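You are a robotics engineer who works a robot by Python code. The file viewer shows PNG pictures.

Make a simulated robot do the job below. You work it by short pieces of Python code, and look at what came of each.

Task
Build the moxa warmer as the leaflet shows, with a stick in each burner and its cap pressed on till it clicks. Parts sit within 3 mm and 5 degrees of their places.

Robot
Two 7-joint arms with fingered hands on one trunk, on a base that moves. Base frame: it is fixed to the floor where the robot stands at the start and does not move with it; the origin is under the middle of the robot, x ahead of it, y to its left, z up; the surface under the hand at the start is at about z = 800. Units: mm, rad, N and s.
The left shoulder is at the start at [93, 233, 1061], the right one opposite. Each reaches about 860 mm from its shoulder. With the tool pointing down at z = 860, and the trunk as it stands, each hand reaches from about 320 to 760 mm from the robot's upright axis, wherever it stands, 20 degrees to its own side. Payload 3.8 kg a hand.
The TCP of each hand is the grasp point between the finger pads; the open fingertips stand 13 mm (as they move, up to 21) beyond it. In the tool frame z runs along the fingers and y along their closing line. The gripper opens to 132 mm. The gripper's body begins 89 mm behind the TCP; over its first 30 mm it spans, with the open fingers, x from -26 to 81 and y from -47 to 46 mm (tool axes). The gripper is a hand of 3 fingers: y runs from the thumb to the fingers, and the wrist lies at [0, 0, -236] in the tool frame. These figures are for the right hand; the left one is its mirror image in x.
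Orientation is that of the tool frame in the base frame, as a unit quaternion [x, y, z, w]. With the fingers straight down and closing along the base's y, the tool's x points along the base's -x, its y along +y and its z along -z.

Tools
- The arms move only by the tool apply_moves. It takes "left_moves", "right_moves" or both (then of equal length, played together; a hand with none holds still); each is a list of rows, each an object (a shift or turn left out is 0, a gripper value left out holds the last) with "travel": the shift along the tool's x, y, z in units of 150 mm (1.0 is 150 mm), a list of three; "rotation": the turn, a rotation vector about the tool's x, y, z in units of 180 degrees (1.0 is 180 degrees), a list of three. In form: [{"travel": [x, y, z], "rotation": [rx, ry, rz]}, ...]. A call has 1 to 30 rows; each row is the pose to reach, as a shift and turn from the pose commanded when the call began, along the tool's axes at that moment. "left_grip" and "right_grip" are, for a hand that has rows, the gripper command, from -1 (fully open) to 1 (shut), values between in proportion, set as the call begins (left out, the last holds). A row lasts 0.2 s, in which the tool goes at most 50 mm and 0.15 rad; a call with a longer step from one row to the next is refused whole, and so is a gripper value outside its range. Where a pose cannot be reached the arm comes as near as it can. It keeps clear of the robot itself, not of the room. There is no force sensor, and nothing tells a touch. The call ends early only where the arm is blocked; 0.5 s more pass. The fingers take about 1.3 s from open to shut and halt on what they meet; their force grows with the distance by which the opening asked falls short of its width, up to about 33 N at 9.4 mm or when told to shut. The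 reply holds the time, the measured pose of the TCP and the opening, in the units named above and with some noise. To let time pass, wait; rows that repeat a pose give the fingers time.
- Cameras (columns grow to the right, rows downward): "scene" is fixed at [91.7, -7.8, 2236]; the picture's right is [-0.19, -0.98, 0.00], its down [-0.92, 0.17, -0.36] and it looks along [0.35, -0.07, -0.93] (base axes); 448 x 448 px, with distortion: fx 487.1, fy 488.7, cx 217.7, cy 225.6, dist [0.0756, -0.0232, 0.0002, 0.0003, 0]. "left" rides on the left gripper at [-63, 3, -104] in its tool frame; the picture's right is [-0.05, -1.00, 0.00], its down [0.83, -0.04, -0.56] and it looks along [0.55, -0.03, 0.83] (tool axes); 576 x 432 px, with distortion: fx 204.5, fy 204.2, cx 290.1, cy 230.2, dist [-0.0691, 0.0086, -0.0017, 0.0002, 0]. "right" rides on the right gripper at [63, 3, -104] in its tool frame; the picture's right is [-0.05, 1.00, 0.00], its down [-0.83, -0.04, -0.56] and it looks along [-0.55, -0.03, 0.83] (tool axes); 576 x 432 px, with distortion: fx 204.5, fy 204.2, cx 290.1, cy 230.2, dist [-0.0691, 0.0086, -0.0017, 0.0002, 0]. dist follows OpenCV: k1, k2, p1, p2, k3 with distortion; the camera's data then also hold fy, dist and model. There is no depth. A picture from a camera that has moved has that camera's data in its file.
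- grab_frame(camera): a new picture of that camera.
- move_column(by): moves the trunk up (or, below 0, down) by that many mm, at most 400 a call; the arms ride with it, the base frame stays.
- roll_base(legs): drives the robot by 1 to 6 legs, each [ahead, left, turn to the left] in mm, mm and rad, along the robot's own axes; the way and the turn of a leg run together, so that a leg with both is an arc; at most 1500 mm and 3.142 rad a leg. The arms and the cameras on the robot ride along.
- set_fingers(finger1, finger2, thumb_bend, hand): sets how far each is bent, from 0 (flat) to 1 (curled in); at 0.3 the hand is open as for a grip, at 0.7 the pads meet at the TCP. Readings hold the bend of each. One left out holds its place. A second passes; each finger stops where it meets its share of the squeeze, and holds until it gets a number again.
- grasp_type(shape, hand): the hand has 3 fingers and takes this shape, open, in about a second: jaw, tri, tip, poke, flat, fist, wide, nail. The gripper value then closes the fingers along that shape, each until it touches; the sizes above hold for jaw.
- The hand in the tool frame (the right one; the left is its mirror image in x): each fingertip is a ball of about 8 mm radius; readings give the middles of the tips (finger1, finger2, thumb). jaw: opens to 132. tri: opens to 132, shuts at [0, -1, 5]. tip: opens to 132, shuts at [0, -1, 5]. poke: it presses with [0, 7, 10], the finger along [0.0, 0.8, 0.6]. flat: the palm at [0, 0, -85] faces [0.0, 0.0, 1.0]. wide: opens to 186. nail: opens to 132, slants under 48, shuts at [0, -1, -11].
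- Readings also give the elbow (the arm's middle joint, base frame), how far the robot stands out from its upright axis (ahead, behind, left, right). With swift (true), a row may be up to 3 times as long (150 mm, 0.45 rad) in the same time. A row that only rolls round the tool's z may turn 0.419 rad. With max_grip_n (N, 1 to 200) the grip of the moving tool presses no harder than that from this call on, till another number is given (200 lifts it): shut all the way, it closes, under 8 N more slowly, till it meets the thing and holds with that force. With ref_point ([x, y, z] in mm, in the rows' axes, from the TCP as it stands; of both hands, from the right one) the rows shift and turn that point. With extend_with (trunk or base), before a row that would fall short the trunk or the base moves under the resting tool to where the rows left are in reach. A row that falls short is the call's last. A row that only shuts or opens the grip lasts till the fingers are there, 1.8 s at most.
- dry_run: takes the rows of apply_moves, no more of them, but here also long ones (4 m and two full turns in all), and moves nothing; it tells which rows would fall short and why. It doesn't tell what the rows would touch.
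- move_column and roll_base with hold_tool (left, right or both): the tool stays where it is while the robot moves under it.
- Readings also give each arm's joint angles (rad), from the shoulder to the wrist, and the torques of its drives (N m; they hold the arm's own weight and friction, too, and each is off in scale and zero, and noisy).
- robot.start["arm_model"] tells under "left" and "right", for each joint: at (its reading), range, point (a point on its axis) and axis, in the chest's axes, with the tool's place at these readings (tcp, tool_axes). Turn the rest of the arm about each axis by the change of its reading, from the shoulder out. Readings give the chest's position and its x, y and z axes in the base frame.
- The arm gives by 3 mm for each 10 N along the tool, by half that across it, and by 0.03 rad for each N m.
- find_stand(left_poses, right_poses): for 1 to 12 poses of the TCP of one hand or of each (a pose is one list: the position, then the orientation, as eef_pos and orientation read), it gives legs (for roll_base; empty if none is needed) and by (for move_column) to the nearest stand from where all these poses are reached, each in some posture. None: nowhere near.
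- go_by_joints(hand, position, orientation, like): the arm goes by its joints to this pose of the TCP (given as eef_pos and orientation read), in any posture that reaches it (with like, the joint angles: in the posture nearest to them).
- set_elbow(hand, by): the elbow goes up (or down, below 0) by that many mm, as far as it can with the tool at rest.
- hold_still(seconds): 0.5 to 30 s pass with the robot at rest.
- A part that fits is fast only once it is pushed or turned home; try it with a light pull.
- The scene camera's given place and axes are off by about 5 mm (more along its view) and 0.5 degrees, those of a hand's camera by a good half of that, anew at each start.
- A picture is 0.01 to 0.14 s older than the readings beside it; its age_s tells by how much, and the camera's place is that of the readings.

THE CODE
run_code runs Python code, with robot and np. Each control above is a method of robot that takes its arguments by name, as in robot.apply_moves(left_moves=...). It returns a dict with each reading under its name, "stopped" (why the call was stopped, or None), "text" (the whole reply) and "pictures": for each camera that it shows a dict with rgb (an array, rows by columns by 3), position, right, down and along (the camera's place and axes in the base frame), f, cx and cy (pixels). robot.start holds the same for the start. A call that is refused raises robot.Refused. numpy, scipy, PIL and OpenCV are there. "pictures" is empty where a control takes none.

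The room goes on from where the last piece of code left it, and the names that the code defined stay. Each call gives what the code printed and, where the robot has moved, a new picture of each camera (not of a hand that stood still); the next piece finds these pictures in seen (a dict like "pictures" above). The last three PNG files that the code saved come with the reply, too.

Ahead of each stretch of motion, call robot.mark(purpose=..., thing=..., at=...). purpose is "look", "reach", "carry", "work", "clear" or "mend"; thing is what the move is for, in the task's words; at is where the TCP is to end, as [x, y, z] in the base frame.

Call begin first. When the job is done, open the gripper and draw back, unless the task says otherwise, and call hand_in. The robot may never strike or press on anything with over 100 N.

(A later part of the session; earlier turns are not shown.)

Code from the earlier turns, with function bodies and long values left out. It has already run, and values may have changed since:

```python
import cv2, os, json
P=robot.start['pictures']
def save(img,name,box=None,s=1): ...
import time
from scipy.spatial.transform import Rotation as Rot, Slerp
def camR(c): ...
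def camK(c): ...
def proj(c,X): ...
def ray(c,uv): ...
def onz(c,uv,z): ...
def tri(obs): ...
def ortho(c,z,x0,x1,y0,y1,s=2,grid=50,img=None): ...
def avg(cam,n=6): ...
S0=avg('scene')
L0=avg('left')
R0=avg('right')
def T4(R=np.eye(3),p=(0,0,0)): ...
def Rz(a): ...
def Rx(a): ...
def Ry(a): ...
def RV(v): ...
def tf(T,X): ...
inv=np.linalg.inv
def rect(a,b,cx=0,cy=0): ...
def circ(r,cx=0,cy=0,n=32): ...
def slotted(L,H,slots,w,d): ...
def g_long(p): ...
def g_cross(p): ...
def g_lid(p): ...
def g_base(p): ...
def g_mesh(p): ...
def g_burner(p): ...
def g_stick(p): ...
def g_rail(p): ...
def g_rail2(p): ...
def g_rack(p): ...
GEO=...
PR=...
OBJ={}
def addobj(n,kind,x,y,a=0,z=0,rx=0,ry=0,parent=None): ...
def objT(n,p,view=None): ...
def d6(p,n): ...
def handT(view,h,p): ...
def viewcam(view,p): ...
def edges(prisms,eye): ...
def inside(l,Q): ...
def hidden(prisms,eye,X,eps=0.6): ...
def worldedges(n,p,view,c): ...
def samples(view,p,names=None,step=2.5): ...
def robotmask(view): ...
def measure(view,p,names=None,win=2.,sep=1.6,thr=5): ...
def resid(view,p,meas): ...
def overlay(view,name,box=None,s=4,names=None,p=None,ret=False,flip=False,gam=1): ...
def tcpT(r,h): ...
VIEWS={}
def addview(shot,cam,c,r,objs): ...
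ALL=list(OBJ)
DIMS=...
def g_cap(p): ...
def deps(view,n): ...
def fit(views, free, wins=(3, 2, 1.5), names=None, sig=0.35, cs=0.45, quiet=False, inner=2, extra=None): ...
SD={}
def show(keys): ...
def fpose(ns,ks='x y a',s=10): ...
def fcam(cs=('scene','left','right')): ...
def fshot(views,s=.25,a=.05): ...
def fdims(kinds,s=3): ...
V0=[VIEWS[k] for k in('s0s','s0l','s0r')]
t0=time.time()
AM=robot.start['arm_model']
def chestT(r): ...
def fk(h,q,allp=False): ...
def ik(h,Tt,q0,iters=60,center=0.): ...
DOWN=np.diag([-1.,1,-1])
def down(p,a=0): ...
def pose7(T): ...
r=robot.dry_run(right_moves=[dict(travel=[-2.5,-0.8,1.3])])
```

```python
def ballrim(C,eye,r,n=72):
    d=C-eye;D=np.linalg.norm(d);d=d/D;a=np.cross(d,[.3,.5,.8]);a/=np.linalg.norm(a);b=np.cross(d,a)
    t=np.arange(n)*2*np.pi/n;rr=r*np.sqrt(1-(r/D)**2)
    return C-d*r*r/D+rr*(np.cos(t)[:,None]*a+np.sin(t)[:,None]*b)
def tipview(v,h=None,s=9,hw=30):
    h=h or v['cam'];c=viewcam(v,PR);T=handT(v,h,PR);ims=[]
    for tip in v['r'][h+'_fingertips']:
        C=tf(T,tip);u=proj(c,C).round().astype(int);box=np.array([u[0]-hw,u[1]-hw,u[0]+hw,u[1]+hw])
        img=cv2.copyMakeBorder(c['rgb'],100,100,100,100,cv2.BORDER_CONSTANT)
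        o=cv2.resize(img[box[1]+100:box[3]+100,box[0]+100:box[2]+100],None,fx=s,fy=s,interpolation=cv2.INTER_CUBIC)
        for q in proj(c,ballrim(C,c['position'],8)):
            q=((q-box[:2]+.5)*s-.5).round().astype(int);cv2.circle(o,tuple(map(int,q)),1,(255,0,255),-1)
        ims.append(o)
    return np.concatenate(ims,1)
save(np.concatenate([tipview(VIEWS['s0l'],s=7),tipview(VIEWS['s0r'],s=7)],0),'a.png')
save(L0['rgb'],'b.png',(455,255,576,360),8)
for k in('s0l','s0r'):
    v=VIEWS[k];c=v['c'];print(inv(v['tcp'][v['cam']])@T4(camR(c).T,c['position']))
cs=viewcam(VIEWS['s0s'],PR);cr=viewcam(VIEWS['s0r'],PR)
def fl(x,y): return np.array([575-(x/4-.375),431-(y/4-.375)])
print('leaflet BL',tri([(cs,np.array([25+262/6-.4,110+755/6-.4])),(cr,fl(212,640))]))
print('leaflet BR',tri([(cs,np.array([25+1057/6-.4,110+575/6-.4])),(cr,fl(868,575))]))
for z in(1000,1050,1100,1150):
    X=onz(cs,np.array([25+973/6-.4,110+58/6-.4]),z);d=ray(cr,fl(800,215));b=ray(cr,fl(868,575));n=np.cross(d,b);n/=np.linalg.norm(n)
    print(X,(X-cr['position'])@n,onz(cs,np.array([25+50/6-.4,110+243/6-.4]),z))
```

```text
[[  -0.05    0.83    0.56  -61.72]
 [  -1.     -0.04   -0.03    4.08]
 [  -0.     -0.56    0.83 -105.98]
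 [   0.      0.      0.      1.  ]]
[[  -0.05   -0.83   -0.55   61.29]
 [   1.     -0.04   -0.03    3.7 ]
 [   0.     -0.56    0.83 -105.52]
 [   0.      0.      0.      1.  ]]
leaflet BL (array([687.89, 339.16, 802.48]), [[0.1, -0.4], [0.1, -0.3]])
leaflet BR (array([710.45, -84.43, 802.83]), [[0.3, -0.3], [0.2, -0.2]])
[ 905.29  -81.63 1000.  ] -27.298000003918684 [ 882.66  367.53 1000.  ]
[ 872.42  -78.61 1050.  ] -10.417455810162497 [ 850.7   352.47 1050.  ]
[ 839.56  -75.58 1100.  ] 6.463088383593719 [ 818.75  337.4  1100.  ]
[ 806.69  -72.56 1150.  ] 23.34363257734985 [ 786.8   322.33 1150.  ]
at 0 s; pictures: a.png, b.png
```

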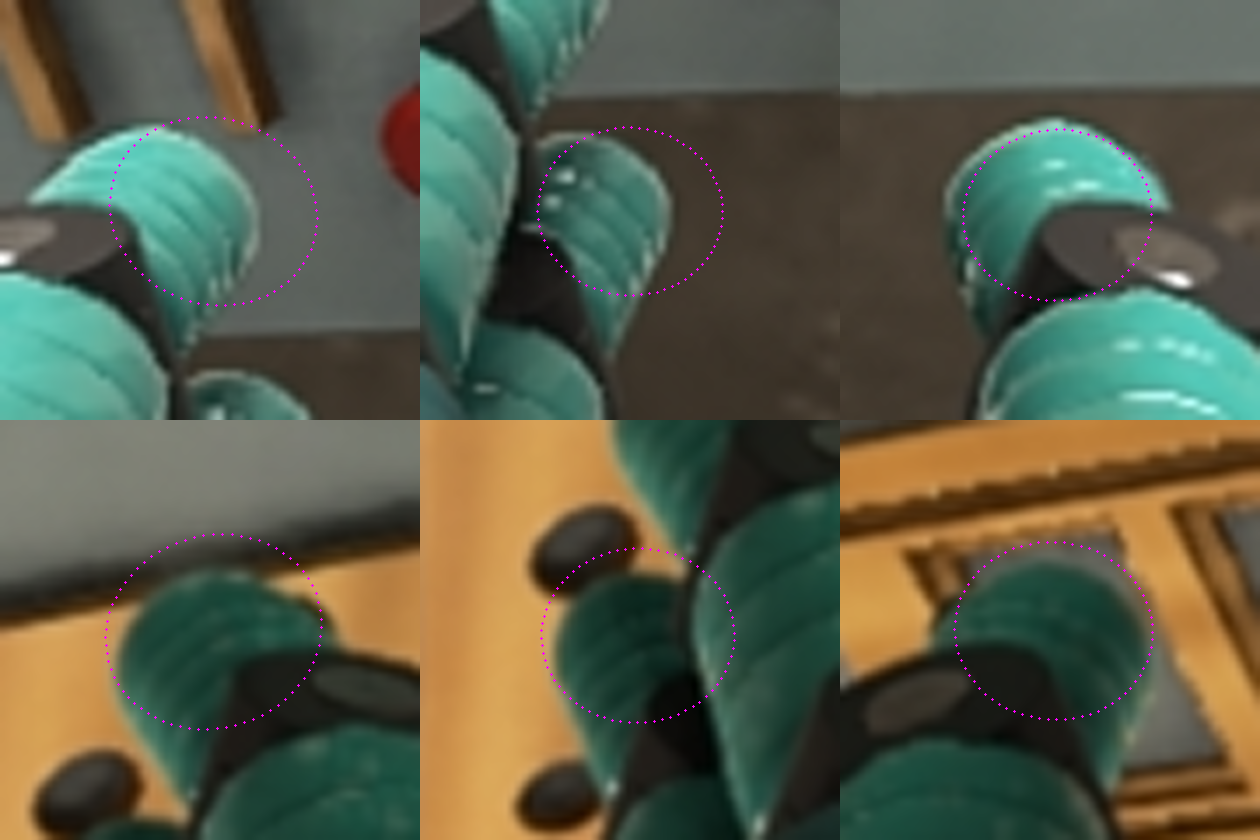

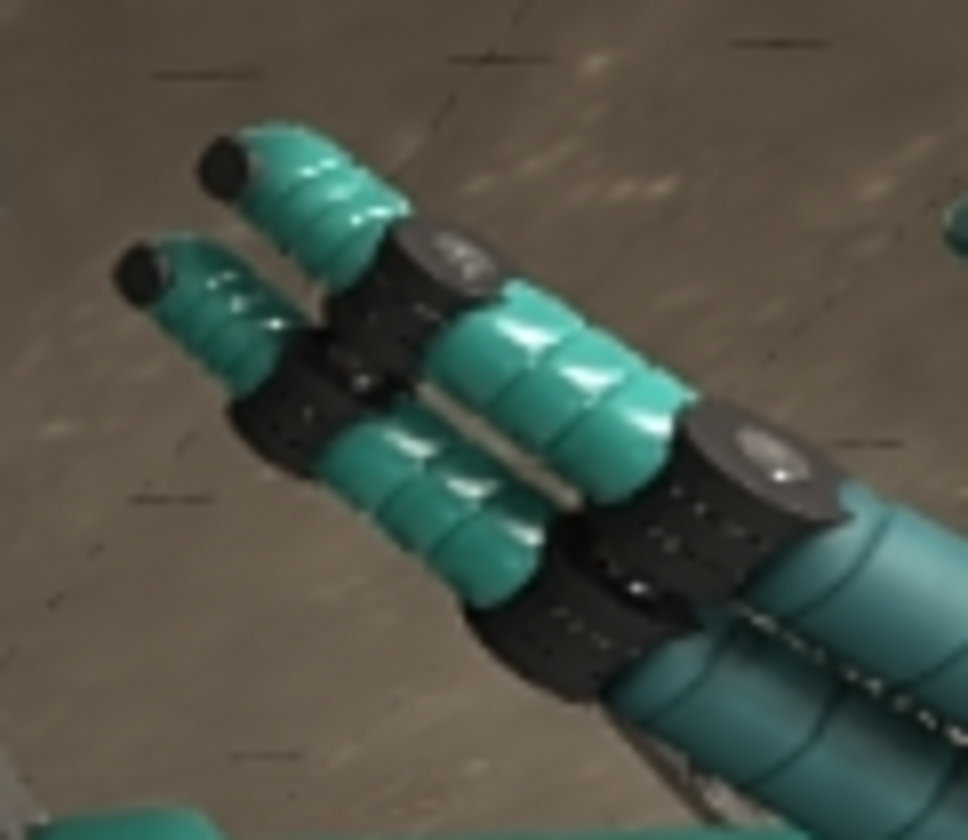

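```python
LAST=robot.start;LOG=[]
def lerpT(A,B,t):
    rv=Rot.from_matrix(A[:3,:3].T@B[:3,:3]).as_rotvec()
    return T4(A[:3,:3]@Rot.from_rotvec(rv*t).as_matrix(),A[:3,3]+(B[:3,3]-A[:3,3])*t)
def angT(A,B): return Rot.from_matrix(A[:3,:3].T@B[:3,:3]).magnitude()
def distT(A,B): return np.linalg.norm(A[:3,3]-B[:3,3])
def dense(keys,rad=40):
    out=[keys[0]];cur=keys[0]
    for i in range(1,len(keys)):
        K=keys[i]
        if i==len(keys)-1: out+=[lerpT(cur,K,t) for t in np.linspace(0,1,61)[1:]];break
        r=rad[i-1] if hasattr(rad,'__len__') else rad
        f0=min(.5,r/max(distT(keys[i-1],K),1e-6));f1=min(.5,r/max(distT(keys[i+1],K),1e-6))
        A=lerpT(K,keys[i-1],f0);B=lerpT(K,keys[i+1],f1)
        out+=[lerpT(cur,A,t) for t in np.linspace(0,1,41)[1:]]
        out+=[lerpT(lerpT(A,K,t),lerpT(K,B,t),t) for t in np.linspace(0,1,31)[1:]];cur=B
    return out
def timed(keys,v=42,w=.14,rad=40,v0=12,v1=8,acc=10,n=None,slow0=0,slow1=0):
    D=dense(keys,rad)
    dp=np.array([distT(a,b) for a,b in zip(D,D[1:])]);da=np.array([angT(a,b) for a,b in zip(D,D[1:])])
    ds=np.maximum(dp,da*v/w*1.0)+1e-9;s=np.r_[0,np.cumsum(ds)];sm=(s[1:]+s[:-1])/2
    vv=np.minimum(v,np.minimum(np.sqrt(v0**2+2*acc*np.maximum(sm-slow0,0)),np.sqrt(v1**2+2*acc*np.maximum(s[-1]-sm-slow1,0))))
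    t=np.r_[0,np.cumsum(ds/vv)];N=n or max(1,int(np.ceil(t[-1]-1e-6)))
    out=[]
    for x in np.linspace(0,t[-1],N+1)[1:]:
        i=min(np.searchsorted(t,x,side='right')-1,len(ds)-1);out.append(lerpT(D[i],D[i+1],(x-t[i])/(t[i+1]-t[i])))
    return out
def torows(T0,Ts):
    rows=[]
    for T in Ts:
        M=inv(T0)@T;rows.append(dict(travel=[float(x) for x in M[:3,3]/150],rotation=[float(x) for x in Rot.from_matrix(M[:3,:3]).as_rotvec()/np.pi]))
    return rows
MOUNT={h:inv(tcpT(robot.start,h))@T4(camR(P[h]).T,P[h]['position']) for h in('left','right')}
NOW={h:tcpT(robot.start,h) for h in('left','right')}
def took(r,what=''):
    global LAST
    LAST=r;LOG.append((what,{k:x for k,x in r.items() if k!='pictures'}))
    for h in('left','right'):
        if h+'_eef_pos' in r: NOW[h]=tcpT(r,h)
    if r['stopped']: print('STOPPED:',r['stopped'])
    return r
def grip(w): return float(np.clip(1-w/66.,-1,1))
def plan(left=None,right=None,**kw):
    ks={h:[NOW[h]]+list(k) for h,k in(('left',left),('right',right)) if k is not None}
    Ts={h:timed(k,**kw) for h,k in ks.items()};N=max(len(t) for t in Ts.values())
    return {h:(t if len(t)==N else timed(ks[h],**{**kw,'n':N})) for h,t in Ts.items()}
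def dry(left=None,right=None,**kw):
    Ts=plan(left,right,**kw);N=len(next(iter(Ts.values())))
    sel=np.unique(np.linspace(0,N-1,min(N,30)).round().astype(int))
    r=robot.dry_run(**{h+'_moves':torows(NOW[h],[t[i] for i in sel]) for h,t in Ts.items()})
    print('rows',N,'|',r['text']);return r
def report(h,Tt=None):
    r=LAST;s='%s pos %s w %.1f tips %s q %s'%(h,np.array(r[h+'_eef_pos']),r[h+'_grip_width'],r[h+'_fingertips'],r[h+'_joint angles'])
    if Tt is not None: s+=' | err mm %s deg %s'%(NOW[h][:3,3]-Tt[:3,3],np.degrees(Rot.from_matrix(NOW[h][:3,:3]@Tt[:3,:3].T).as_rotvec()))
    print('t=%.1f'%r['time'],s)
def go(left=None,right=None,lw=None,rw=None,force=None,check=True,quiet=False,**kw):
    Ts=plan(left,right,**kw);N=len(next(iter(Ts.values())))
    if check:
        sel=np.unique(np.linspace(0,N-1,min(N,30)).round().astype(int))
        d=robot.dry_run(**{h+'_moves':torows(NOW[h],[t[i] for i in sel]) for h,t in Ts.items()})
        if 'fall short' in d['text'] and 'would fall short' in d['text']: raise RuntimeError(d['text'])
    base={h:NOW[h].copy() for h in Ts};nc=int(np.ceil(N/30));cuts=np.linspace(0,N,nc+1).round().astype(int)
    for a,b in zip(cuts,cuts[1:]):
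        args={h+'_moves':torows(base[h],t[a:b]) for h,t in Ts.items()}
        if a==0:
            if lw is not None: args['left_grip']=grip(lw)
            if rw is not None: args['right_grip']=grip(rw)
            if force: args['max_grip_n']=force
        r=took(robot.apply_moves(**args),'go')
        if r['stopped']: break
        base={h:t[b-1] for h,t in Ts.items()}
    if not quiet:
        print('rows',N)
        for h in Ts: report(h,Ts[h][-1])
    return r
def fingers(h,w,force=None):
    args={h+'_moves':[dict(travel=[0,0,0])],h+'_grip':grip(w)}
    if force: args['max_grip_n']=force
    r=took(robot.apply_moves(**args),'grip');report(h);return r
def sh(T,x=0,y=0,z=0): T=T.copy();T[:3,3]+=[x,y,z];return T
def atz(T,z): T=T.copy();T[2,3]=z;return T
def mark(purpose,thing,T): robot.mark(purpose=purpose,thing=thing,at=[round(float(x),1) for x in (T[:3,3] if np.ndim(T)==2 else T)])
CH0=chestT(robot.start)
def standT(x,y,a): return T4(Rz(a),(x,y,0))
def simpath(h,keys,stand,q0):
    q=np.array(q0);C=inv(stand@CH0);out=[]
    for A,B in zip(keys,keys[1:]):
        n=int(max(distT(A,B)/40,angT(A,B)/.2))+1;me=0;mm=9
        for t in np.linspace(0,1,n+1)[1:]:
            q,e,m=ik(h,C@lerpT(A,B,t),q,14,center=.05);me=max(me,e);mm=min(mm,m)
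        el=tf(stand@CH0,fk(h,q,True)[2][3])
        print(h,B[:3,3].round(0),'err %.1f marg %.2f'%(me,mm),q,'elbow',el.round(0))
    return q
S1=standT(110,-240,0)
def VL(p,a=0): return T4(Rz(a)@Rx(-45)@DOWN,p)
def VR(p,a=0): return T4(Rz(a)@Rx(45)@DOWN,p)
print(VL([0,0,0])[:3,2],VR([0,0,0])[:3,2])
qR=simpath('right',[S1@NOW['right'],down([449,-268,900],9),down([449,-268,820],9),down([500,-394,880],6),down([747,-356,880],2),down([747,-356,820],2),down([509,-473,900],6),down([683,-226,900],2),down([683,-226,821],2),VR([500,-240,950]),VR([500,-300,1010]),down([560,-400,960],-84),down([560,-400,870],-84),down([560,-450,960],6),down([520,-513,870],6),down([751,-455,900],0),down([665,-515,960],0),down([535,-11,900],-80),down([707,-140,900],0)],S1,LAST['right_joint angles'])
qL=simpath('left',[S1@NOW['left'],VL([550,-200,990]),VL([550,-240,950]),down([446,-415,960],96),down([446,-415,870],96),down([481,335,900],-85),down([481,335,835],-85),VL([550,-240,950]),down([550,-180,821],90),down([535,-11,900],100),down([505,-434,950],6),down([594,343,900],0),down([555,420,820],0),down([394,240,820],0),down([528,-388,990],0),down([537,-473,990],0),down([780,-135,880],0)],S1,LAST['left_joint angles'])
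```

```text
[ 0.   -0.71 -0.71] [ 0.    0.71 -0.71]
right [ 449. -268.  900.] err 0.0 marg 0.04 [ 2.09  0.82 -1.13  2.22  1.8  -1.66  0.16] elbow [ 514. -558. 1102.]
right [ 449. -268.  820.] err 0.0 marg 0.26 [ 1.99  0.79 -1.3   2.26  1.59 -1.55  0.17] elbow [ 517. -559. 1064.]
right [ 500. -394.  880.] err 0.0 marg 0.21 [ 2.    1.28 -1.21  2.28  1.78 -1.57 -0.2 ] elbow [ 442. -687. 1111.]
right [ 747. -356.  880.] err 0.0 marg 0.36 [ 2.11  0.79 -1.35  1.11  1.69 -1.62 -0.82] elbow [ 517. -546. 1098.]
right [ 747. -356.  820.] err 0.0 marg 0.44 [ 2.02  0.77 -1.38  1.13  1.64 -1.52 -0.8 ] elbow [ 519. -549. 1068.]
right [ 509. -473.  900.] err 0.0 marg 0.24 [ 2.03  1.55 -1.25  2.27  1.85 -1.55 -0.48] elbow [ 373. -739. 1133.]
right [ 683. -226.  900.] err 0.0 marg 0.32 [ 2.22  0.59 -1.38  1.21  1.76 -1.61 -0.51] elbow [ 522. -478. 1119.]
right [ 683. -226.  821.] err 0.0 marg 0.46 [ 2.1   0.57 -1.43  1.24  1.68 -1.49 -0.48] elbow [ 527. -481. 1078.]
right [ 500. -240.  950.] err 0.0 marg 0.22 [ 1.8   1.26 -0.96  2.29  1.85 -0.92 -0.13] elbow [ 439. -697. 1073.]
right [ 500. -300. 1010.] err 0.0 marg 0.23 [ 1.77  1.45 -0.76  2.25  2.15 -1.06 -0.32] elbow [ 393. -734. 1097.]
right [ 560. -400.  960.] err 0.0 marg 0.24 [ 2.18  1.25 -1.22  1.99  1.92 -1.7   1.16] elbow [ 444. -672. 1148.]
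right [ 560. -400.  870.] err 0.0 marg 0.37 [ 2.03  1.24 -1.3   2.08  1.74 -1.54  1.19] elbow [ 450. -678. 1112.]
right [ 560. -450.  960.] err 0.0 marg 0.29 [ 2.13  1.39 -1.19  2.01  1.92 -1.71 -0.53] elbow [ 414. -705. 1144.]
right [ 520. -513.  870.] err 0.0 marg 0.27 [ 1.89  1.64 -1.24  2.25  1.78 -1.5  -0.62] elbow [ 348. -757. 1122.]
right [ 751. -455.  900.] err 0.0 marg 0.35 [ 2.08  0.99 -1.34  1.15  1.7  -1.66 -0.94] elbow [ 495. -607. 1107.]
right [ 665. -515.  960.] err 0.0 marg 0.28 [ 2.15  1.33 -1.32  1.56  1.82 -1.73 -0.83] elbow [ 429. -691. 1143.]
right [535. -11. 900.] err 0.0 marg 0.30 [ 2.42  0.06 -1.42  1.    1.87 -1.55  1.27] elbow [ 470. -303. 1135.]
right [ 707. -140.  900.] err 0.0 marg 0.36 [ 2.29  0.21 -1.38  0.63  1.74 -1.65 -0.66] elbow [ 502. -356. 1109.]
left [ 550. -200.  990.] err 0.0 marg 0.07 [ 1.49  1.03 -0.39  2.07 -1.31  1.42 -0.24] elbow [453. 191. 985.]
left [ 550. -240.  950.] err 0.0 marg 0.42 [ 1.49  0.95 -0.52  2.09 -1.45  1.34 -0.2 ] elbow [463. 171. 967.]
left [ 446. -415.  960.] err 0.0 marg 0.33 [ 2.41  0.25 -1.19  1.51 -1.29  1.68  1.93] elbow [ 492. -122. 1156.]
left [ 446. -415.  870.] err 0.0 marg 0.38 [ 2.3   0.23 -1.34  1.59 -1.39  1.52  1.96] elbow [ 502. -121. 1117.]
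left [481. 335. 900.] err 27.5 marg 0.00 [ 0.71  2.39 -0.77  1.7  -0.77  1.11  2.96] elbow [ 221.  243. 1251.]
left [481. 335. 835.] err 0.0 marg 0.05 [ 0.46  2.36 -0.71  1.73 -0.72  0.89  2.93] elbow [ 251.  245. 1241.]
left [ 550. -240.  950.] err 379.7 marg 0.00 [0.22 2.57 0.16 2.22 1.26 0.56 3.  ] elbow [ 297.  174. 1287.]
left [ 550. -180.  821.] err 380.0 marg 0.00 [ 0.05  2.57  0.27  2.21  2.86 -0.13  3.  ] elbow [ 325.  171. 1272.]
left [535. -11. 900.] err 313.9 marg 0.00 [ 0.25  2.57  0.    2.19  2.86 -0.56  3.  ] elbow [ 291.  178. 1287.]
left [ 505. -434.  950.] err 480.1 marg 0.00 [-0.3   2.57  1.3   1.7   2.28 -1.12  3.  ] elbow [ 368.  158. 1248.]
left [594. 343. 900.] err 425.5 marg 0.00 [-0.64  2.1   0.96  1.14  2.   -1.48  1.44] elbow [ 303.  277. 1150.]
left [555. 420. 820.] err 0.0 marg 0.35 [-0.8   2.09  0.75  1.    2.2  -1.25  1.16] elbow [ 300.  284. 1133.]
left [394. 240. 820.] err 0.0 marg 0.29 [-0.57  1.38  1.05  2.22  1.6  -1.57  1.94] elbow [ 106.  320. 1055.]
left [ 528. -388.  990.] err 442.3 marg 0.00 [-0.42  2.57  1.48  1.61  2.22 -1.36  3.  ] elbow [ 381.  159. 1232.]
left [ 537. -473.  990.] err 565.4 marg 0.00 [-0.38  2.57  1.45  1.54  2.24 -1.29  3.  ] elbow [ 377.  158. 1238.]
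left [ 780. -135.  880.] err 539.4 marg 0.00 [-0.85  2.57  1.44  0.98  1.91 -1.49  2.3 ] elbow [ 419.  176. 1151.]
at 0 s; pictures: none, as the robot has not moved
```

```python
qL=simpath('left',[S1@NOW['left'],VL([550,-200,990]),VL([550,-240,950]),down([446,-415,960],96),down([446,-415,870],96),down([460,0,950],0),down([481,335,900],-85),down([481,335,835],-85),VL([550,-240,950]),down([550,-180,821],90),down([535,-11,900],100),down([505,-434,950],6),down([594,343,900],0),down([555,420,820],0),down([394,240,820],0),down([528,-388,990],0),down([537,-473,990],0),down([780,-135,880],0)],S1,LAST['left_joint angles'])
def dryl(stand,left=None,right=None):
    a={h+'_moves':torows(NOW[h],[inv(stand)@T for T in k]) for h,k in(('left',left),('right',right)) if k is not None}
    r=robot.dry_run(**a);print(r['text']);return r
away=down([480,-650,1000],0)
dryl(S1,left=[down([446,-415,960],96),down([446,-415,870],96),down([528,-388,990],0),down([537,-473,990],0),down([481,-479,940],0)],right=[away]*5)
# handover: plate centre C, picker left
def hand_pair(C,sepP,sepQ,depth,H,pick='left'):
    if pick=='left':
        A=VL(C);B=VR(C)
    else:
        A=VR(C);B=VL(C)
    sg=1 if pick=='left' else -1
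    A[:3,3]+=np.array([sg*sepP,0,0])-A[:3,2]*17
    B[:3,3]+=np.array([-sg*sepQ,0,0])-B[:3,2]*(H/2-depth+6)
    return A,B
for sep in(25,30,40):
    A,B=hand_pair([525,-240,950],sep,sep,14,66.8)
    B0=B.copy();B0[:3,3]-=B[:3,2]*70
    dryl(S1,left=[A,A,A],right=[away,B0,B])
```

```text
left [ 550. -200.  990.] err 0.0 marg 0.07 [ 1.49  1.03 -0.39  2.07 -1.31  1.42 -0.24] elbow [453. 191. 985.]
left [ 550. -240.  950.] err 0.0 marg 0.42 [ 1.49  0.95 -0.52  2.09 -1.45  1.34 -0.2 ] elbow [463. 171. 967.]
left [ 446. -415.  960.] err 0.0 marg 0.33 [ 2.41  0.25 -1.19  1.51 -1.29  1.68  1.93] elbow [ 492. -122. 1156.]
left [ 446. -415.  870.] err 0.0 marg 0.38 [ 2.3   0.23 -1.34  1.59 -1.39  1.52  1.96] elbow [ 502. -121. 1117.]
left [460.   0. 950.] err 0.0 marg 0.12 [ 2.04  1.65 -1.05  2.38 -1.11  1.66 -0.31] elbow [ 344.  272. 1145.]
left [481. 335. 900.] err 8.4 marg 0.00 [ 2.56  2.2  -1.97  1.73 -1.45  1.67 -3.  ] elbow [ 185.  313. 1104.]
left [481. 335. 835.] err 7.1 marg 0.00 [ 2.67  2.22 -2.24  1.75 -1.52  1.52 -3.  ] elbow [ 183.  314. 1086.]
left [ 550. -240.  950.] err 0.0 marg 0.16 [ 2.3   1.3  -1.62  2.11 -0.93  0.66 -0.52] elbow [ 432.  198. 1164.]
left [ 550. -180.  821.] err 0.0 marg 0.29 [ 2.39  0.91 -1.83  1.99 -1.32  1.14  1.46] elbow [ 492.   89. 1174.]
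left [535. -11. 900.] err 0.0 marg 0.33 [ 2.4   1.51 -1.72  2.18 -1.26  1.41  1.28] elbow [ 378.  241. 1175.]
left [ 505. -434.  950.] err 0.0 marg 0.34 [ 2.49  0.22 -1.37  1.26 -1.2   1.58  0.11] elbow [ 479. -136. 1173.]
left [594. 343. 900.] err 0.0 marg 0.42 [ 1.91  1.81 -1.44  1.3  -1.31  1.56 -1.64] elbow [ 299.  295. 1131.]
left [555. 420. 820.] err 0.0 marg 0.52 [ 1.68  1.83 -1.54  1.16 -1.18  1.33 -1.9 ] elbow [ 287.  301. 1117.]
left [394. 240. 820.] err 0.0 marg 0.18 [ 1.57  2.39 -1.48  2.29 -1.34  1.08 -1.32] elbow [ 130.  278. 1191.]
left [ 528. -388.  990.] err 4.0 marg 0.00 [ 2.46  0.35 -1.27  1.32 -1.23  1.7  -0.03] elbow [ 493.  -95. 1179.]
left [ 537. -473.  990.] err 0.0 marg 0.29 [ 2.56  0.03 -1.32  0.79 -1.22  1.72 -0.22] elbow [ 445. -193. 1173.]
left [ 780. -135.  880.] err 0.0 marg 0.32 [ 2.19  0.65 -1.53  0.82 -1.32  1.57 -0.94] elbow [ 523.   18. 1110.]
every row is in reach
left fingertips at the last pose, as now bent (base frame): [[383.0, -165.0, 937.0], [359.0, -165.0, 937.0], [371.0, -314.0, 938.0]]
right fingertips at the last pose, as now bent (base frame): [[359.0, -336.0, 996.0], [383.0, -336.0, 996.0], [371.0, -485.0, 997.0]]
every row is in reach
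left fingertips at the last pose, as now bent (base frame): [[452.0, 61.0, 908.0], [428.0, 61.0, 908.0], [440.0, -44.0, 1014.0]]
right fingertips at the last pose, as now bent (base frame): [[379.0, 38.0, 1017.0], [403.0, 38.0, 1017.0], [392.0, -68.0, 913.0]]
every row is in reach
left fingertips at the last pose, as now bent (base frame): [[457.0, 61.0, 908.0], [433.0, 61.0, 908.0], [445.0, -44.0, 1014.0]]
right fingertips at the last pose, as now bent (base frame): [[374.0, 38.0, 1017.0], [398.0, 38.0, 1017.0], [387.0, -68.0, 913.0]]
every row is in reach
left fingertips at the last pose, as now bent (base frame): [[467.0, 61.0, 908.0], [443.0, 61.0, 908.0], [455.0, -43.0, 1014.0]]
right fingertips at the last pose, as now bent (base frame): [[364.0, 38.0, 1017.0], [388.0, 38.0, 1017.0], [377.0, -68.0, 913.0]]
at 0 s; pictures: scene
```

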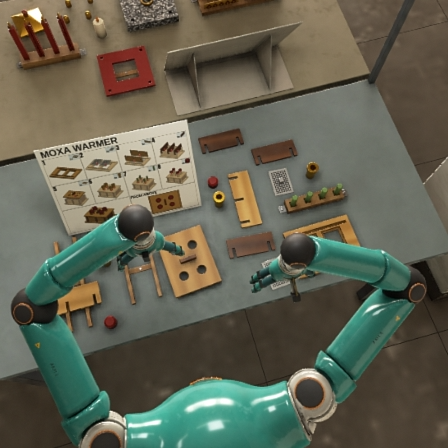

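```python
def OT(n): return objT(n,PR,dict(tcp=NOW,shot='now'))
def shot(name,cams,objs,n=4):
    vs=[]
    for cam in cams: vs.append(addview(name,cam,avg(cam,n),LAST,objs))
    return vs
FLIP=np.diag([1.,-1,-1])
G=OT('wB')@T4(FLIP,(-23,0,1+13));print(G)
H=sh(G,z=62)
mark('reach','long wall on the rails',H)
r=go(left=[sh(H,z=45),H],lw=82)
vs=shot('s1',['left','scene'],ALL)
overlay(vs[0],'a.png',(0,0,576,432),2.2)
```

```text
[[ -0.09   1.     0.   481.15]
 [  1.     0.09   0.   334.78]
 [  0.     0.    -1.   830.65]
 [  0.     0.     0.     1.  ]]
rows 14
t=3.3 left pos [481.5 336.7 892.7] w 79.2 tips [[-11.8, 48.1, 4.7], [12.4, 48.8, 5.1], [0.0, -50.1, 4.2]] q [1.84, 1.618, -1.166, 1.901, -1.358, 1.597, -2.309] | err mm [0.35 1.92 0.05] deg [-0.17  0.15  0.03]
a.png box (0, 0, 576, 432) s 2.2
at 3 s; pictures: scene, left, a.png
```

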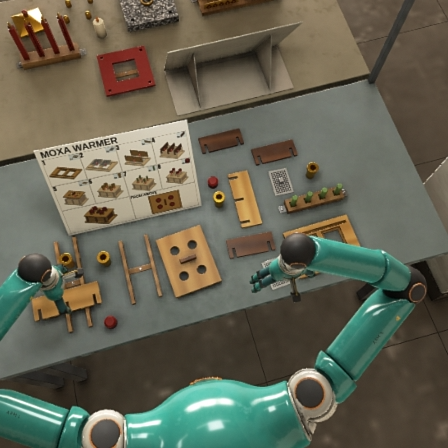

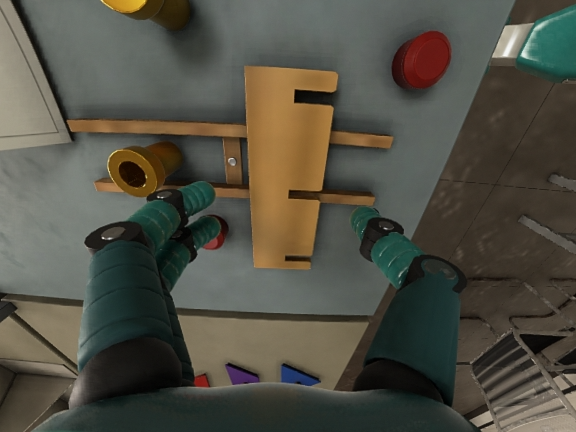

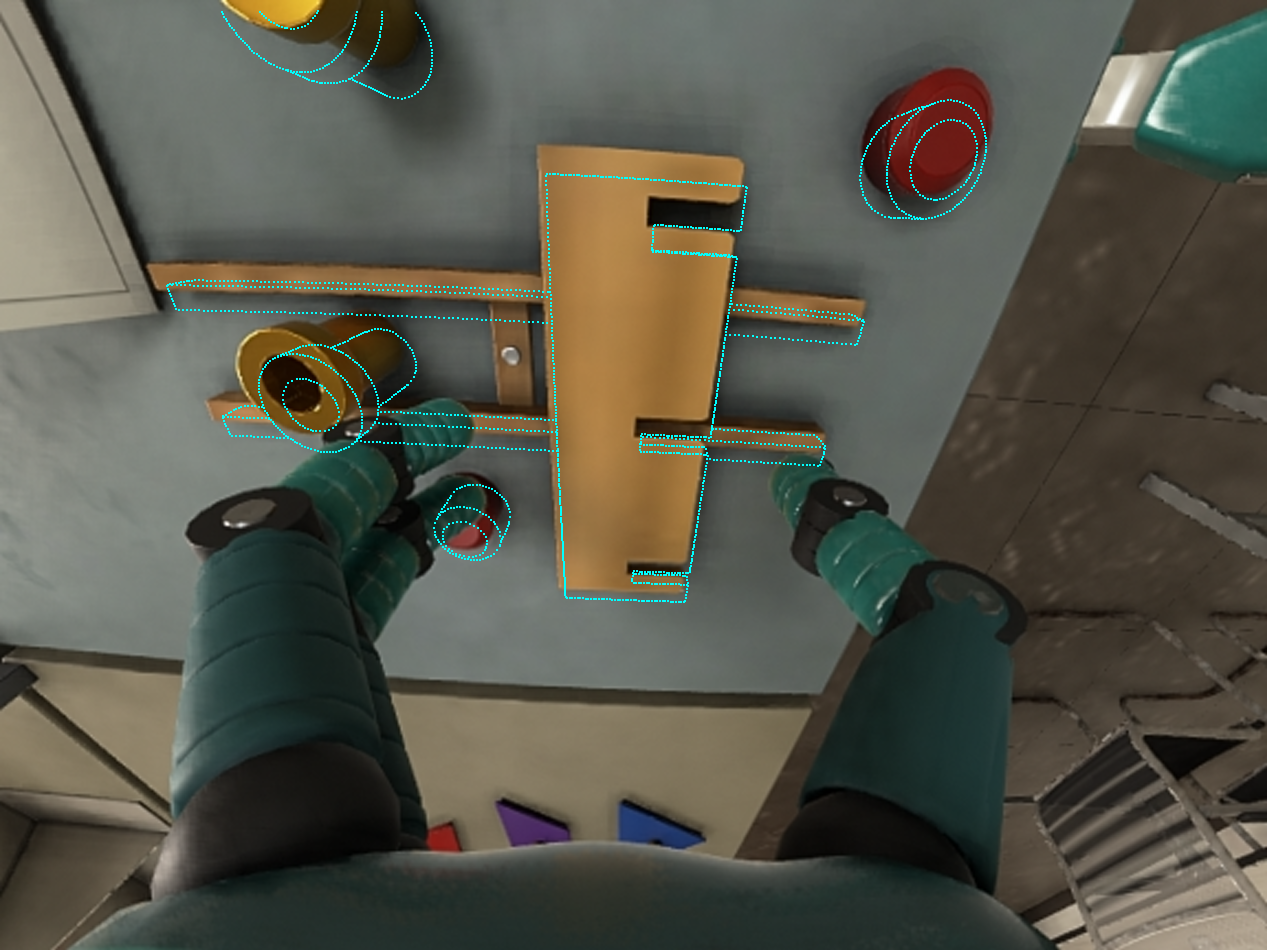

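```python
def coarse(view,names,keys,rng,step=1.,extra=None):
    # brute-force search of a few parameters on the gradient picture
    img=view['c']['rgb'].astype(np.float32)
    gx=cv2.Sobel(img,cv2.CV_32F,1,0)/8;gy=cv2.Sobel(img,cv2.CV_32F,0,1)/8
    S=samples(view,PR,names,step=4);M=robotmask(view);gx[M]=0;gy[M]=0
    for k in keys: PR.setdefault(k,0.)
    def uv():
        c=viewcam(view,PR);o=[]
        for n,s in S.items():
            E=worldedges(n,PR,view,c);o.append(proj(c,E[s['ei'],0]+(E[s['ei'],1]-E[s['ei'],0])*s['t'][:,None]))
        return np.concatenate(o)
    u0=uv();d=np.concatenate([s['d'] for s in S.values()]);J=[]
    for k in keys:
        o=PR[k];PR[k]=o+.5;J.append((uv()-u0)/.5);PR[k]=o
    J=np.array(J);steps=np.broadcast_to(step,len(keys));rngs=np.broadcast_to(rng,len(keys))
    g=np.stack(np.meshgrid(*[np.arange(-r_,r_+1e-6,s_) for r_,s_ in zip(rngs,steps)],indexing='ij'),-1).reshape(-1,len(keys))
    sc=[]
    for ch in np.array_split(g,max(1,len(g)//2000)):
        U=(u0[None]+np.einsum('gk,knd->gnd',ch,J)).astype(np.float32)
        a=cv2.remap(gx,U[...,0],U[...,1],cv2.INTER_LINEAR);b=cv2.remap(gy,U[...,0],U[...,1],cv2.INTER_LINEAR)
        sc.append(np.minimum(np.linalg.norm(-a*d[None,:,1:2]+b*d[None,:,0:1],axis=2),25).mean(1))
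    sc=np.concatenate(sc);b=g[sc.argmax()]
    for k,x in zip(keys,b): PR[k]+=x
    print('coarse',dict(zip(keys,b.round(1))),'score %.1f median %.1f'%(sc.max(),np.median(sc)))
v=VIEWS['s1l']
coarse(v,['wB','r1','k2','b4'],['s1left.0','s1left.1','s1left.2'],[14,8,8])
PR.update(dt=6.5,rd=4.,wa=50.,wb=80.,ra=63.,rb=93.,mh=17.)
fit([v],{k:(0,10 if k[-1] in'012' else 1) for k in fshot([v])},wins=(4,3,2))
show(fshot([v]))
overlay(v,'a.png',(90,0,470,290),3.2)
save(VIEWS['s1s']['c']['rgb'],'b.png',(0,110,448,360),3)
```

```text
coarse {'s1left.0': np.float64(8.0), 's1left.1': np.float64(-2.0), 's1left.2': np.float64(2.0)} score 19.5 median 5.4
s1l wB:348/0.21 b3:54/0.36 b4:134/0.43 k2:113/0.32 k3:38/0.19 r1:462/0.17
s1left.0=7.46(0.09) s1left.1=-2.41(0.10) s1left.2=1.80(0.08) s1left.3=-0.02(0.06) s1left.4=0.09(0.06) s1left.5=-0.12(0.02)
a.png box (90, 0, 470, 290) s 3.2
at 3 s; pictures: a.png, b.png
```

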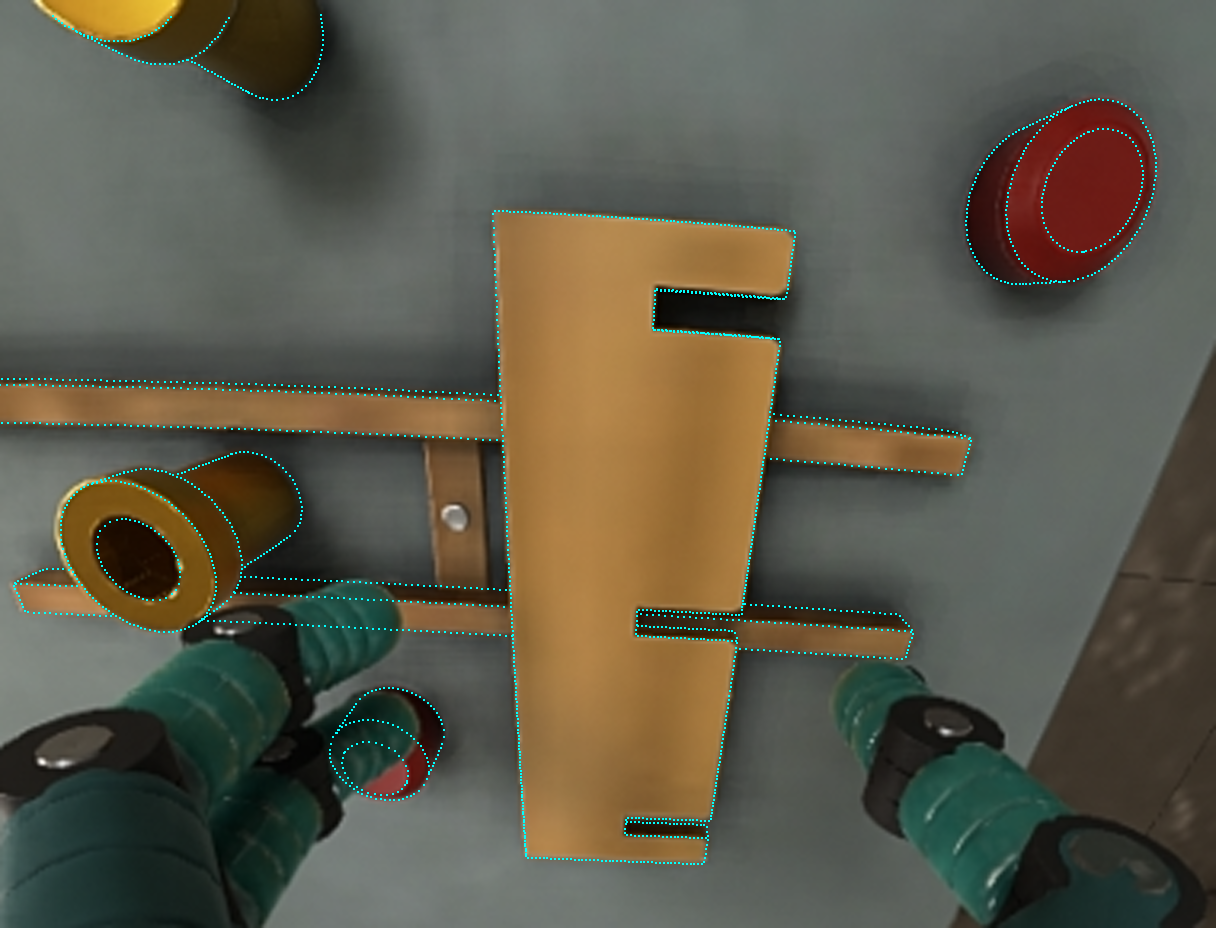

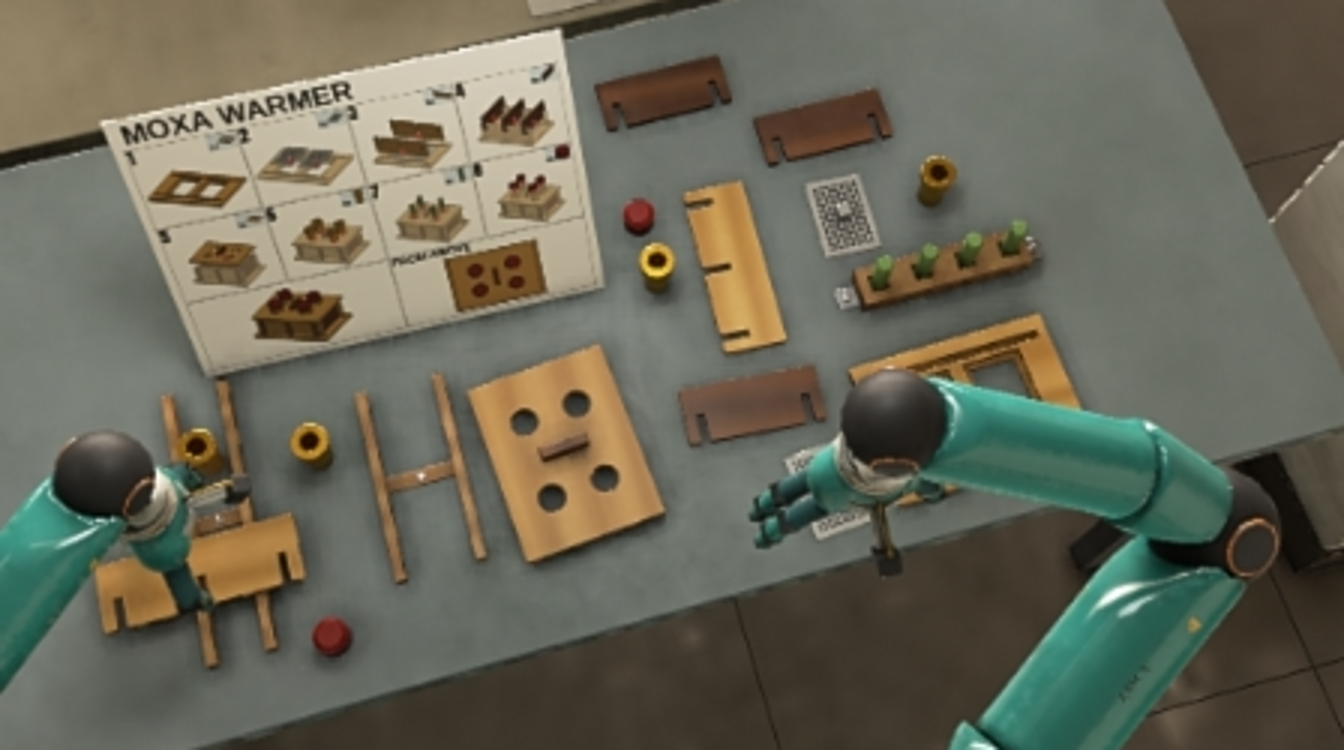

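```python
def fcam(cs=('scene','left','right')):
    f={}
    for c in cs:
        for i in range(6): f['%s.%d'%(c,i)]=(0,([5,5,10,.5,.5,.5] if c=='scene' else [3,3,4,.3,.3,.3])[i])
    return f
def fshot(views,s=.3,a=.07):
    return {v['shot']+h+'.%d'%i:(0,s if i<3 else a) for v in views for h in('left','right') for i in range(6) if v['cam']==h or any(OBJ[n]['parent']==h for n in v['objs'])}
VV=[VIEWS[k] for k in('s0s','s0l','s0r','s1l','s1s')]
def bundle(VV,objs,wins=(2,1.5,1.5),dims=None,more={},**kw):
    f={**fpose(objs),**fcam(),'tz':(800,5),**fshot(VV),**fdims(dims if dims is not None else [k for k in DIMS if k!='stick'],2),**more}
    return fit(VV,f,wins=wins,inner=3,**kw)
PR['dt']=6.5
f=fdims([k for k in DIMS if k!='stick'],2)
bundle(VV,ALL,more={'wB.z':(None,5),'lid.z':(None,5),'dt':(6.5,.3),'rd':(4,.5)})
def showall(objs=None):
    show(['tz']+list(fcam()))
    for k in DIMS: show(DIMS[k].split())
    for n in objs or []: show([n+'.'+k for k in('x','y','z','a')])
showall(['wB','r1','base','m1']);show(fshot(VV))
save(np.concatenate([tipview(VIEWS['s0l'],s=6),tipview(VIEWS['s1l'],s=6),tipview(VIEWS['s0r'],s=6)],0),'a.png')
```

```text
s0s base:206/0.17 m1:32/0.16 m2:44/0.09 wA:124/0.21 wB:96/0.25 c1:100/0.33 c2:94/0.25 c3:92/0.18 lid:295/0.12 b1:100/0.24 b2:97/0.22 b3:12/0.15 k1:84/0.25 k2:81/0.13 r1:74/0.22 r2:131/0.19 rack:121/0.14
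s0l base:453/0.13 m1:80/0.11 wA:158/0.09 wB:195/0.12 c1:165/0.15 lid:484/0.15 b3:99/0.19 b4:110/0.29 k2:81/0.18 k3:90/0.17 r1:304/0.08 r2:364/0.12 rack:16/0.24
s0r base:527/0.09 m1:83/0.08 m2:47/0.17 wA:112/0.13 wB:60/0.14 c1:136/0.10 c2:87/0.11 c3:78/0.09 lid:200/0.34 b1:107/0.24 b2:106/0.21 b3:115/0.29 b4:61/0.37 k1:52/0.30 k2:29/0.07 r1:126/0.11 r2:151/0.13 rack:137/0.20
s1l wB:346/0.15 b3:55/0.20 b4:134/0.33 k2:112/0.17 k3:39/0.11 r1:460/0.16
s1s base:210/0.17 m1:33/0.18 m2:44/0.09 wA:124/0.20 wB:134/0.24 c1:100/0.33 c2:94/0.25 c3:92/0.17 lid:345/0.12 b1:100/0.24 b2:97/0.23 b3:100/0.20 b4:97/0.28 k1:84/0.25 k2:81/0.15 k3:55/0.65 r1:171/0.25 r2:162/0.15 rack:121/0.15
tz=800.97(2.26) scene.0=-0.49(2.93) scene.1=2.32(3.02) scene.2=1.70(2.97) scene.3=0.07(0.11) scene.4=0.66(0.11) scene.5=0.09(0.14) left.0=4.96(0.50) left.1=1.47(1.32) left.2=-0.84(1.86) left.3=0.14(0.07) left.4=0.19(0.10) left.5=-0.02(0.13) right.0=-1.55(1.11) right.1=-0.76(1.60) right.2=1.52(2.02) right.3=-0.06(0.08) right.4=0.03(0.10) right.5=-0.12(0.13)
t=7.45(0.17) lL=190.46(0.42) lH=66.37(0.16) lS=78.25(0.19) lw=8.64(0.16) ld=30.27(0.19)
t=7.45(0.17) cL=144.91(0.40) cH=59.47(0.24) cS=55.32(0.21) cw=9.03(0.37) cd=30.16(0.40)
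dL=190.20(0.38) dW=143.97(0.30) dt=6.30(0.29) hr=14.45(0.11) hx=42.03(0.16) hy=28.12(0.15) kw=9.78(0.43) kl=50.70(0.79) kh=16.68(1.09)
bL=211.32(0.51) bW=150.82(0.37) bt=11.61(0.19) gL=192.37(1.07) gw=8.74(0.19) gS=55.13(0.14) ra=63.43(0.33) rb=91.69(0.38) rS=39.37(0.16) wa=49.94(0.37) wb=78.18(0.45) rd=5.48(0.22)
ma=61.46(0.29) mb=90.13(0.36) mt=2.46(0.35) mk=14.04(0.69) mk2=15.05(0.65) mh=17.42(0.57)
ur=13.48(0.09) uR=17.69(0.07) ui=9.54(0.08) uh=56.47(0.20) uc=12.11(0.25)
pr=16.71(0.07) ph=26.04(0.30) pc=4.89(0.27) pr2=11.30(0.12)
sr=7.00(0.00) sh=70.00(0.00)
aL=280.05(0.68) aw=9.50(0.07) aS=28.08(0.07) ah=13.41(0.17)
eL=198.91(0.59) ew=9.28(0.12) eS=40.08(0.09) eh=13.13(0.23)
qL=186.41(0.84) qW=41.42(0.49) qa=19.85(0.52) qS=48.28(0.34) qh=23.70(0.42)
wB.x=478.03(0.58) wB.y=350.86(0.60) wB.z=14.05(0.23) wB.a=95.28(0.16)
r1.x=530.60(0.57) r1.y=332.66(0.51) r1.z=0.00(0.00) r1.a=4.78(0.15)
base.x=502.66(1.65) base.y=-432.88(1.14) base.z=0.00(0.00) base.a=96.32(0.16)
m1.x=448.14(1.28) m1.y=-270.37(0.95) m1.z=0.00(0.00) m1.a=98.87(0.31)
s0left.0=-0.09(0.30) s0left.1=-0.02(0.30) s0left.2=-0.23(0.26) s0left.3=0.02(0.06) s0left.4=0.00(0.06) s0left.5=0.05(0.05) s0right.0=0.00(0.30) s0right.1=-0.02(0.30) s0right.2=0.01(0.30) s0right.3=0.00(0.07) s0right.4=-0.00(0.07) s0right.5=-0.01(0.07) s1left.0=0.09(0.30) s1left.1=-0.03(0.30) s1left.2=0.21(0.26) s1left.3=-0.02(0.06) s1left.4=-0.01(0.06) s1left.5=-0.06(0.05)
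at 3 s; pictures: a.png
```

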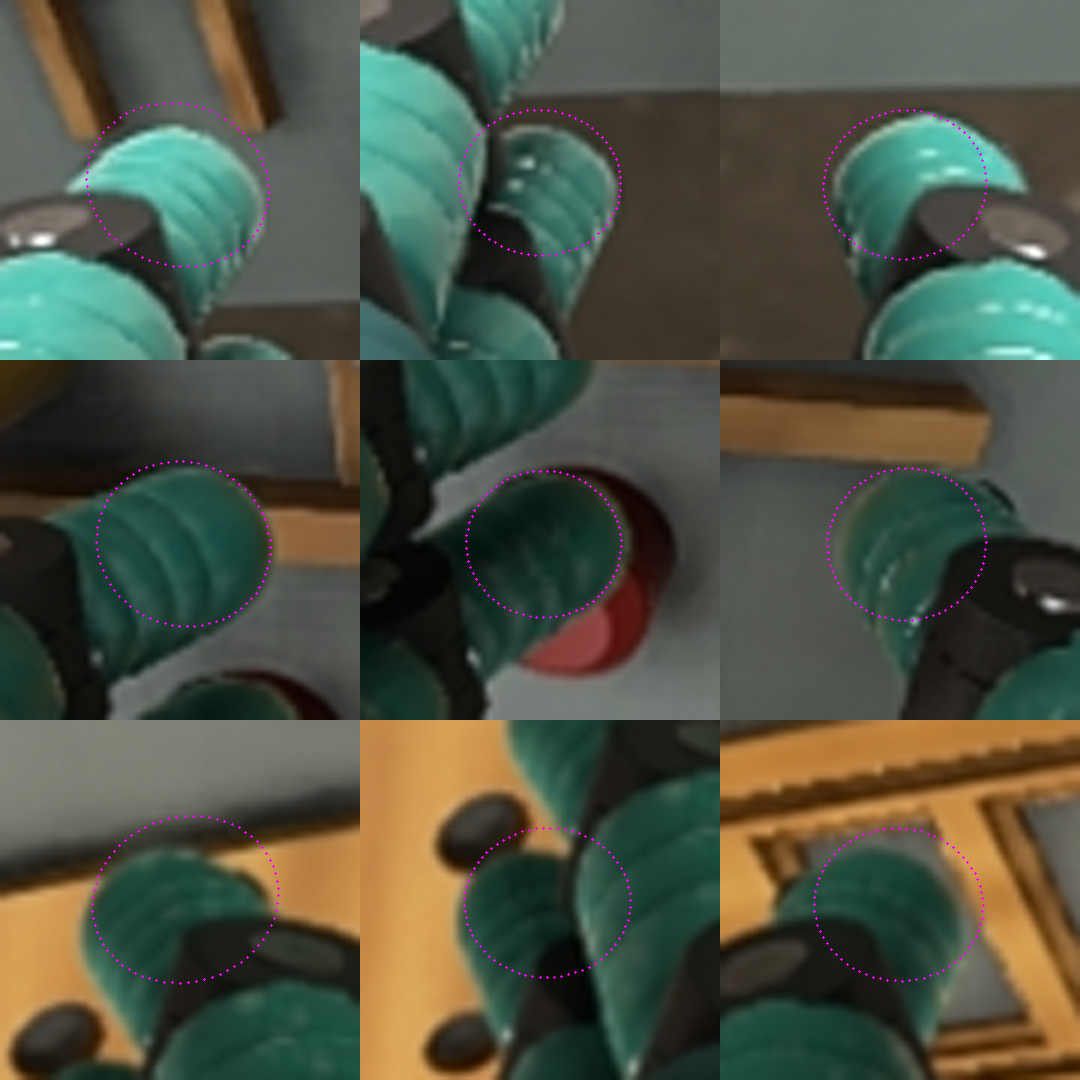

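```python
PR['rv']=7.4;PR['rsh']=0.
def linkdir(tip):
    # slant of the last finger link, from the tip's distance to the middle
    y=abs(tip[1]);a=np.radians(np.interp(y,[8,48,74],[58,45,25]));return np.array([0,-np.sign(tip[1])*np.sin(a),np.cos(a)])
def tipgeo(v,p,i,ang):
    h=v['cam'];c=viewcam(v,p);T=handT(v,h,p);tip=np.array(v['tips'][i]);d=linkdir(tip)
    C=tf(T,tip+d*p['rsh']);return c,C,T[:3,:3]@d,ballrim(C,c['position'],p['rv'],60)[ang]
def tipmeas(v,win=3):
    h=v['cam'];tp=np.array(v['r'][h+'_fingertips'],float);tp[:,0]=np.round(tp[:,0]/12)*12;tp[:,2]=[5,5,4.2];v['tips']=tp
    img=v['c']['rgb'].astype(np.float32);out=[]
    for i in v.get('usetips',(0,1,2)):
        c,C,d,X=tipgeo(v,PR,i,np.arange(60));u=proj(c,X);uc=proj(c,C);nr=u-uc;nr/=np.linalg.norm(nr,axis=1,keepdims=True)
        ss=np.arange(-win-2,win+2.01,.25);Q=(u[:,None]+ss[None,:,None]*nr[:,None]).astype(np.float32)
        pr=cv2.remap(img,Q[...,0],Q[...,1],cv2.INTER_CUBIC);g=np.linalg.norm(pr[:,4:]-pr[:,:-4],axis=2);sg=ss[2:-2]
        teal=(pr[...,1]-pr[...,0])/(pr[...,1]+pr[...,0]+10)
        sc=g*np.exp(-.5*(sg/win)**2)*(np.abs(sg)<=win);j=sc.argmax(1)
        ok=(((X-C)/PR['rv'])@d>0.15)&(teal[:,0]>.17)&(teal[:,-1]<.12)&(g.max(1)>7)
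        if ok.sum()>4: out.append((i,np.where(ok)[0],(u+nr*sg[j][:,None])[ok],nr[ok]))
    v['tm']=out;return sum(len(o[1]) for o in out)
def tipres(views,sig=1.2):
    def f(p):
        r=[]
        for v in views:
            for i,ang,m,nr in v['tm']:
                c,C,d,X=tipgeo(v,p,i,ang);e=((proj(c,X)-m)*nr).sum(1);r.append(e/np.sqrt(1+np.abs(e))/sig)
        return np.concatenate(r)
    return f
PR['right.1']-=2;PR['s0right.0']=-0.0
TV=[VIEWS[k] for k in('s0l','s1l','s0r')]
for rep in range(2):
    print([tipmeas(v) for v in TV])
    bundle(VV,ALL,wins=(3,2,1.5) if rep==0 else (1.5,),more={'wB.z':(None,5),'lid.z':(None,5),'dt':(6.5,.3),'rv':(7.5,.7),'rsh':(0,1)},extra=tipres(TV),quiet=True)
print(np.std(tipres(TV,1)(PR)));show(['rv','rsh'])
showall(['wB','r1','base','m1']);show(fshot(VV))
save(np.concatenate([tipview(VIEWS['s0l'],s=5),tipview(VIEWS['s1l'],s=5),tipview(VIEWS['s0r'],s=5)],0),'a.png')
v=VIEWS['s1l'];c=viewcam(v,PR)
print('bolt',tri([(c,np.array([90+455/3.2-.35,517/3.2-.35])),(viewcam(VIEWS['s0l'],PR),np.array([40+411/4.5-.4,433/4.5-.4]))]))
```

```text
[78, 81, 77]
[79, 79, 77]
0.672758118468227
rv=7.73(0.20) rsh=0.43(0.43)
tz=799.05(0.71) scene.0=-3.12(2.58) scene.1=3.39(2.90) scene.2=5.09(1.24) scene.3=0.03(0.11) scene.4=0.76(0.10) scene.5=0.29(0.05) left.0=4.39(0.21) left.1=0.31(0.29) left.2=1.30(0.62) left.3=0.12(0.07) left.4=0.09(0.07) left.5=0.20(0.06) right.0=0.17(0.28) right.1=-3.31(0.33) right.2=2.44(0.61) right.3=-0.04(0.08) right.4=-0.10(0.08) right.5=0.02(0.07)
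t=7.44(0.17) lL=190.07(0.31) lH=66.25(0.12) lS=78.09(0.15) lw=8.62(0.16) ld=30.22(0.19)
t=7.44(0.17) cL=144.71(0.34) cH=59.36(0.23) cS=55.24(0.19) cw=9.05(0.37) cd=30.07(0.40)
dL=189.88(0.26) dW=143.76(0.22) dt=6.26(0.29) hr=14.44(0.10) hx=41.97(0.14) hy=28.08(0.14) kw=9.67(0.43) kl=50.77(0.80) kh=16.27(1.09)
bL=211.16(0.42) bW=150.63(0.30) bt=11.69(0.20) gL=191.31(1.01) gw=8.69(0.19) gS=55.09(0.12) ra=63.37(0.32) rb=91.55(0.36) rS=39.26(0.15) wa=50.04(0.47) wb=78.27(0.53) rd=6.02(0.31)
ma=61.38(0.28) mb=89.98(0.34) mt=2.51(0.35) mk=13.94(0.68) mk2=15.05(0.65) mh=17.50(0.57)
ur=13.46(0.09) uR=17.65(0.06) ui=9.54(0.08) uh=56.35(0.18) uc=12.13(0.24)
pr=16.69(0.07) ph=25.82(0.29) pc=4.66(0.27) pr2=11.44(0.11)
sr=7.00(0.00) sh=70.00(0.00)
aL=279.46(0.54) aw=9.48(0.07) aS=28.03(0.05) ah=13.38(0.17)
eL=199.78(0.51) ew=9.27(0.12) eS=40.02(0.07) eh=13.13(0.23)
qL=185.91(0.81) qW=41.46(0.48) qa=19.77(0.51) qS=48.21(0.33) qh=23.71(0.42)
wB.x=478.73(0.31) wB.y=351.02(0.36) wB.z=14.02(0.23) wB.a=95.03(0.08)
r1.x=531.10(0.39) r1.y=332.63(0.35) r1.z=0.00(0.00) r1.a=4.53(0.06)
base.x=500.16(0.53) base.y=-431.72(0.55) base.z=0.00(0.00) base.a=96.09(0.08)
m1.x=446.31(0.43) m1.y=-269.18(0.40) m1.z=0.00(0.00) m1.a=98.63(0.28)
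s0left.0=0.03(0.26) s0left.1=-0.04(0.23) s0left.2=-0.15(0.22) s0left.3=-0.00(0.06) s0left.4=0.02(0.06) s0left.5=0.05(0.05) s0right.0=-0.11(0.28) s0right.1=-0.04(0.28) s0right.2=0.06(0.27) s0right.3=-0.01(0.07) s0right.4=-0.01(0.07) s0right.5=0.04(0.06) s1left.0=0.07(0.27) s1left.1=-0.06(0.27) s1left.2=0.08(0.23) s1left.3=-0.02(0.06) s1left.4=-0.02(0.06) s1left.5=-0.05(0.05)
bolt (array([531.46, 332.68, 804.21]), [[-0.0, 0.0], [0.0, 0.0]])
at 3 s; pictures: a.png
```

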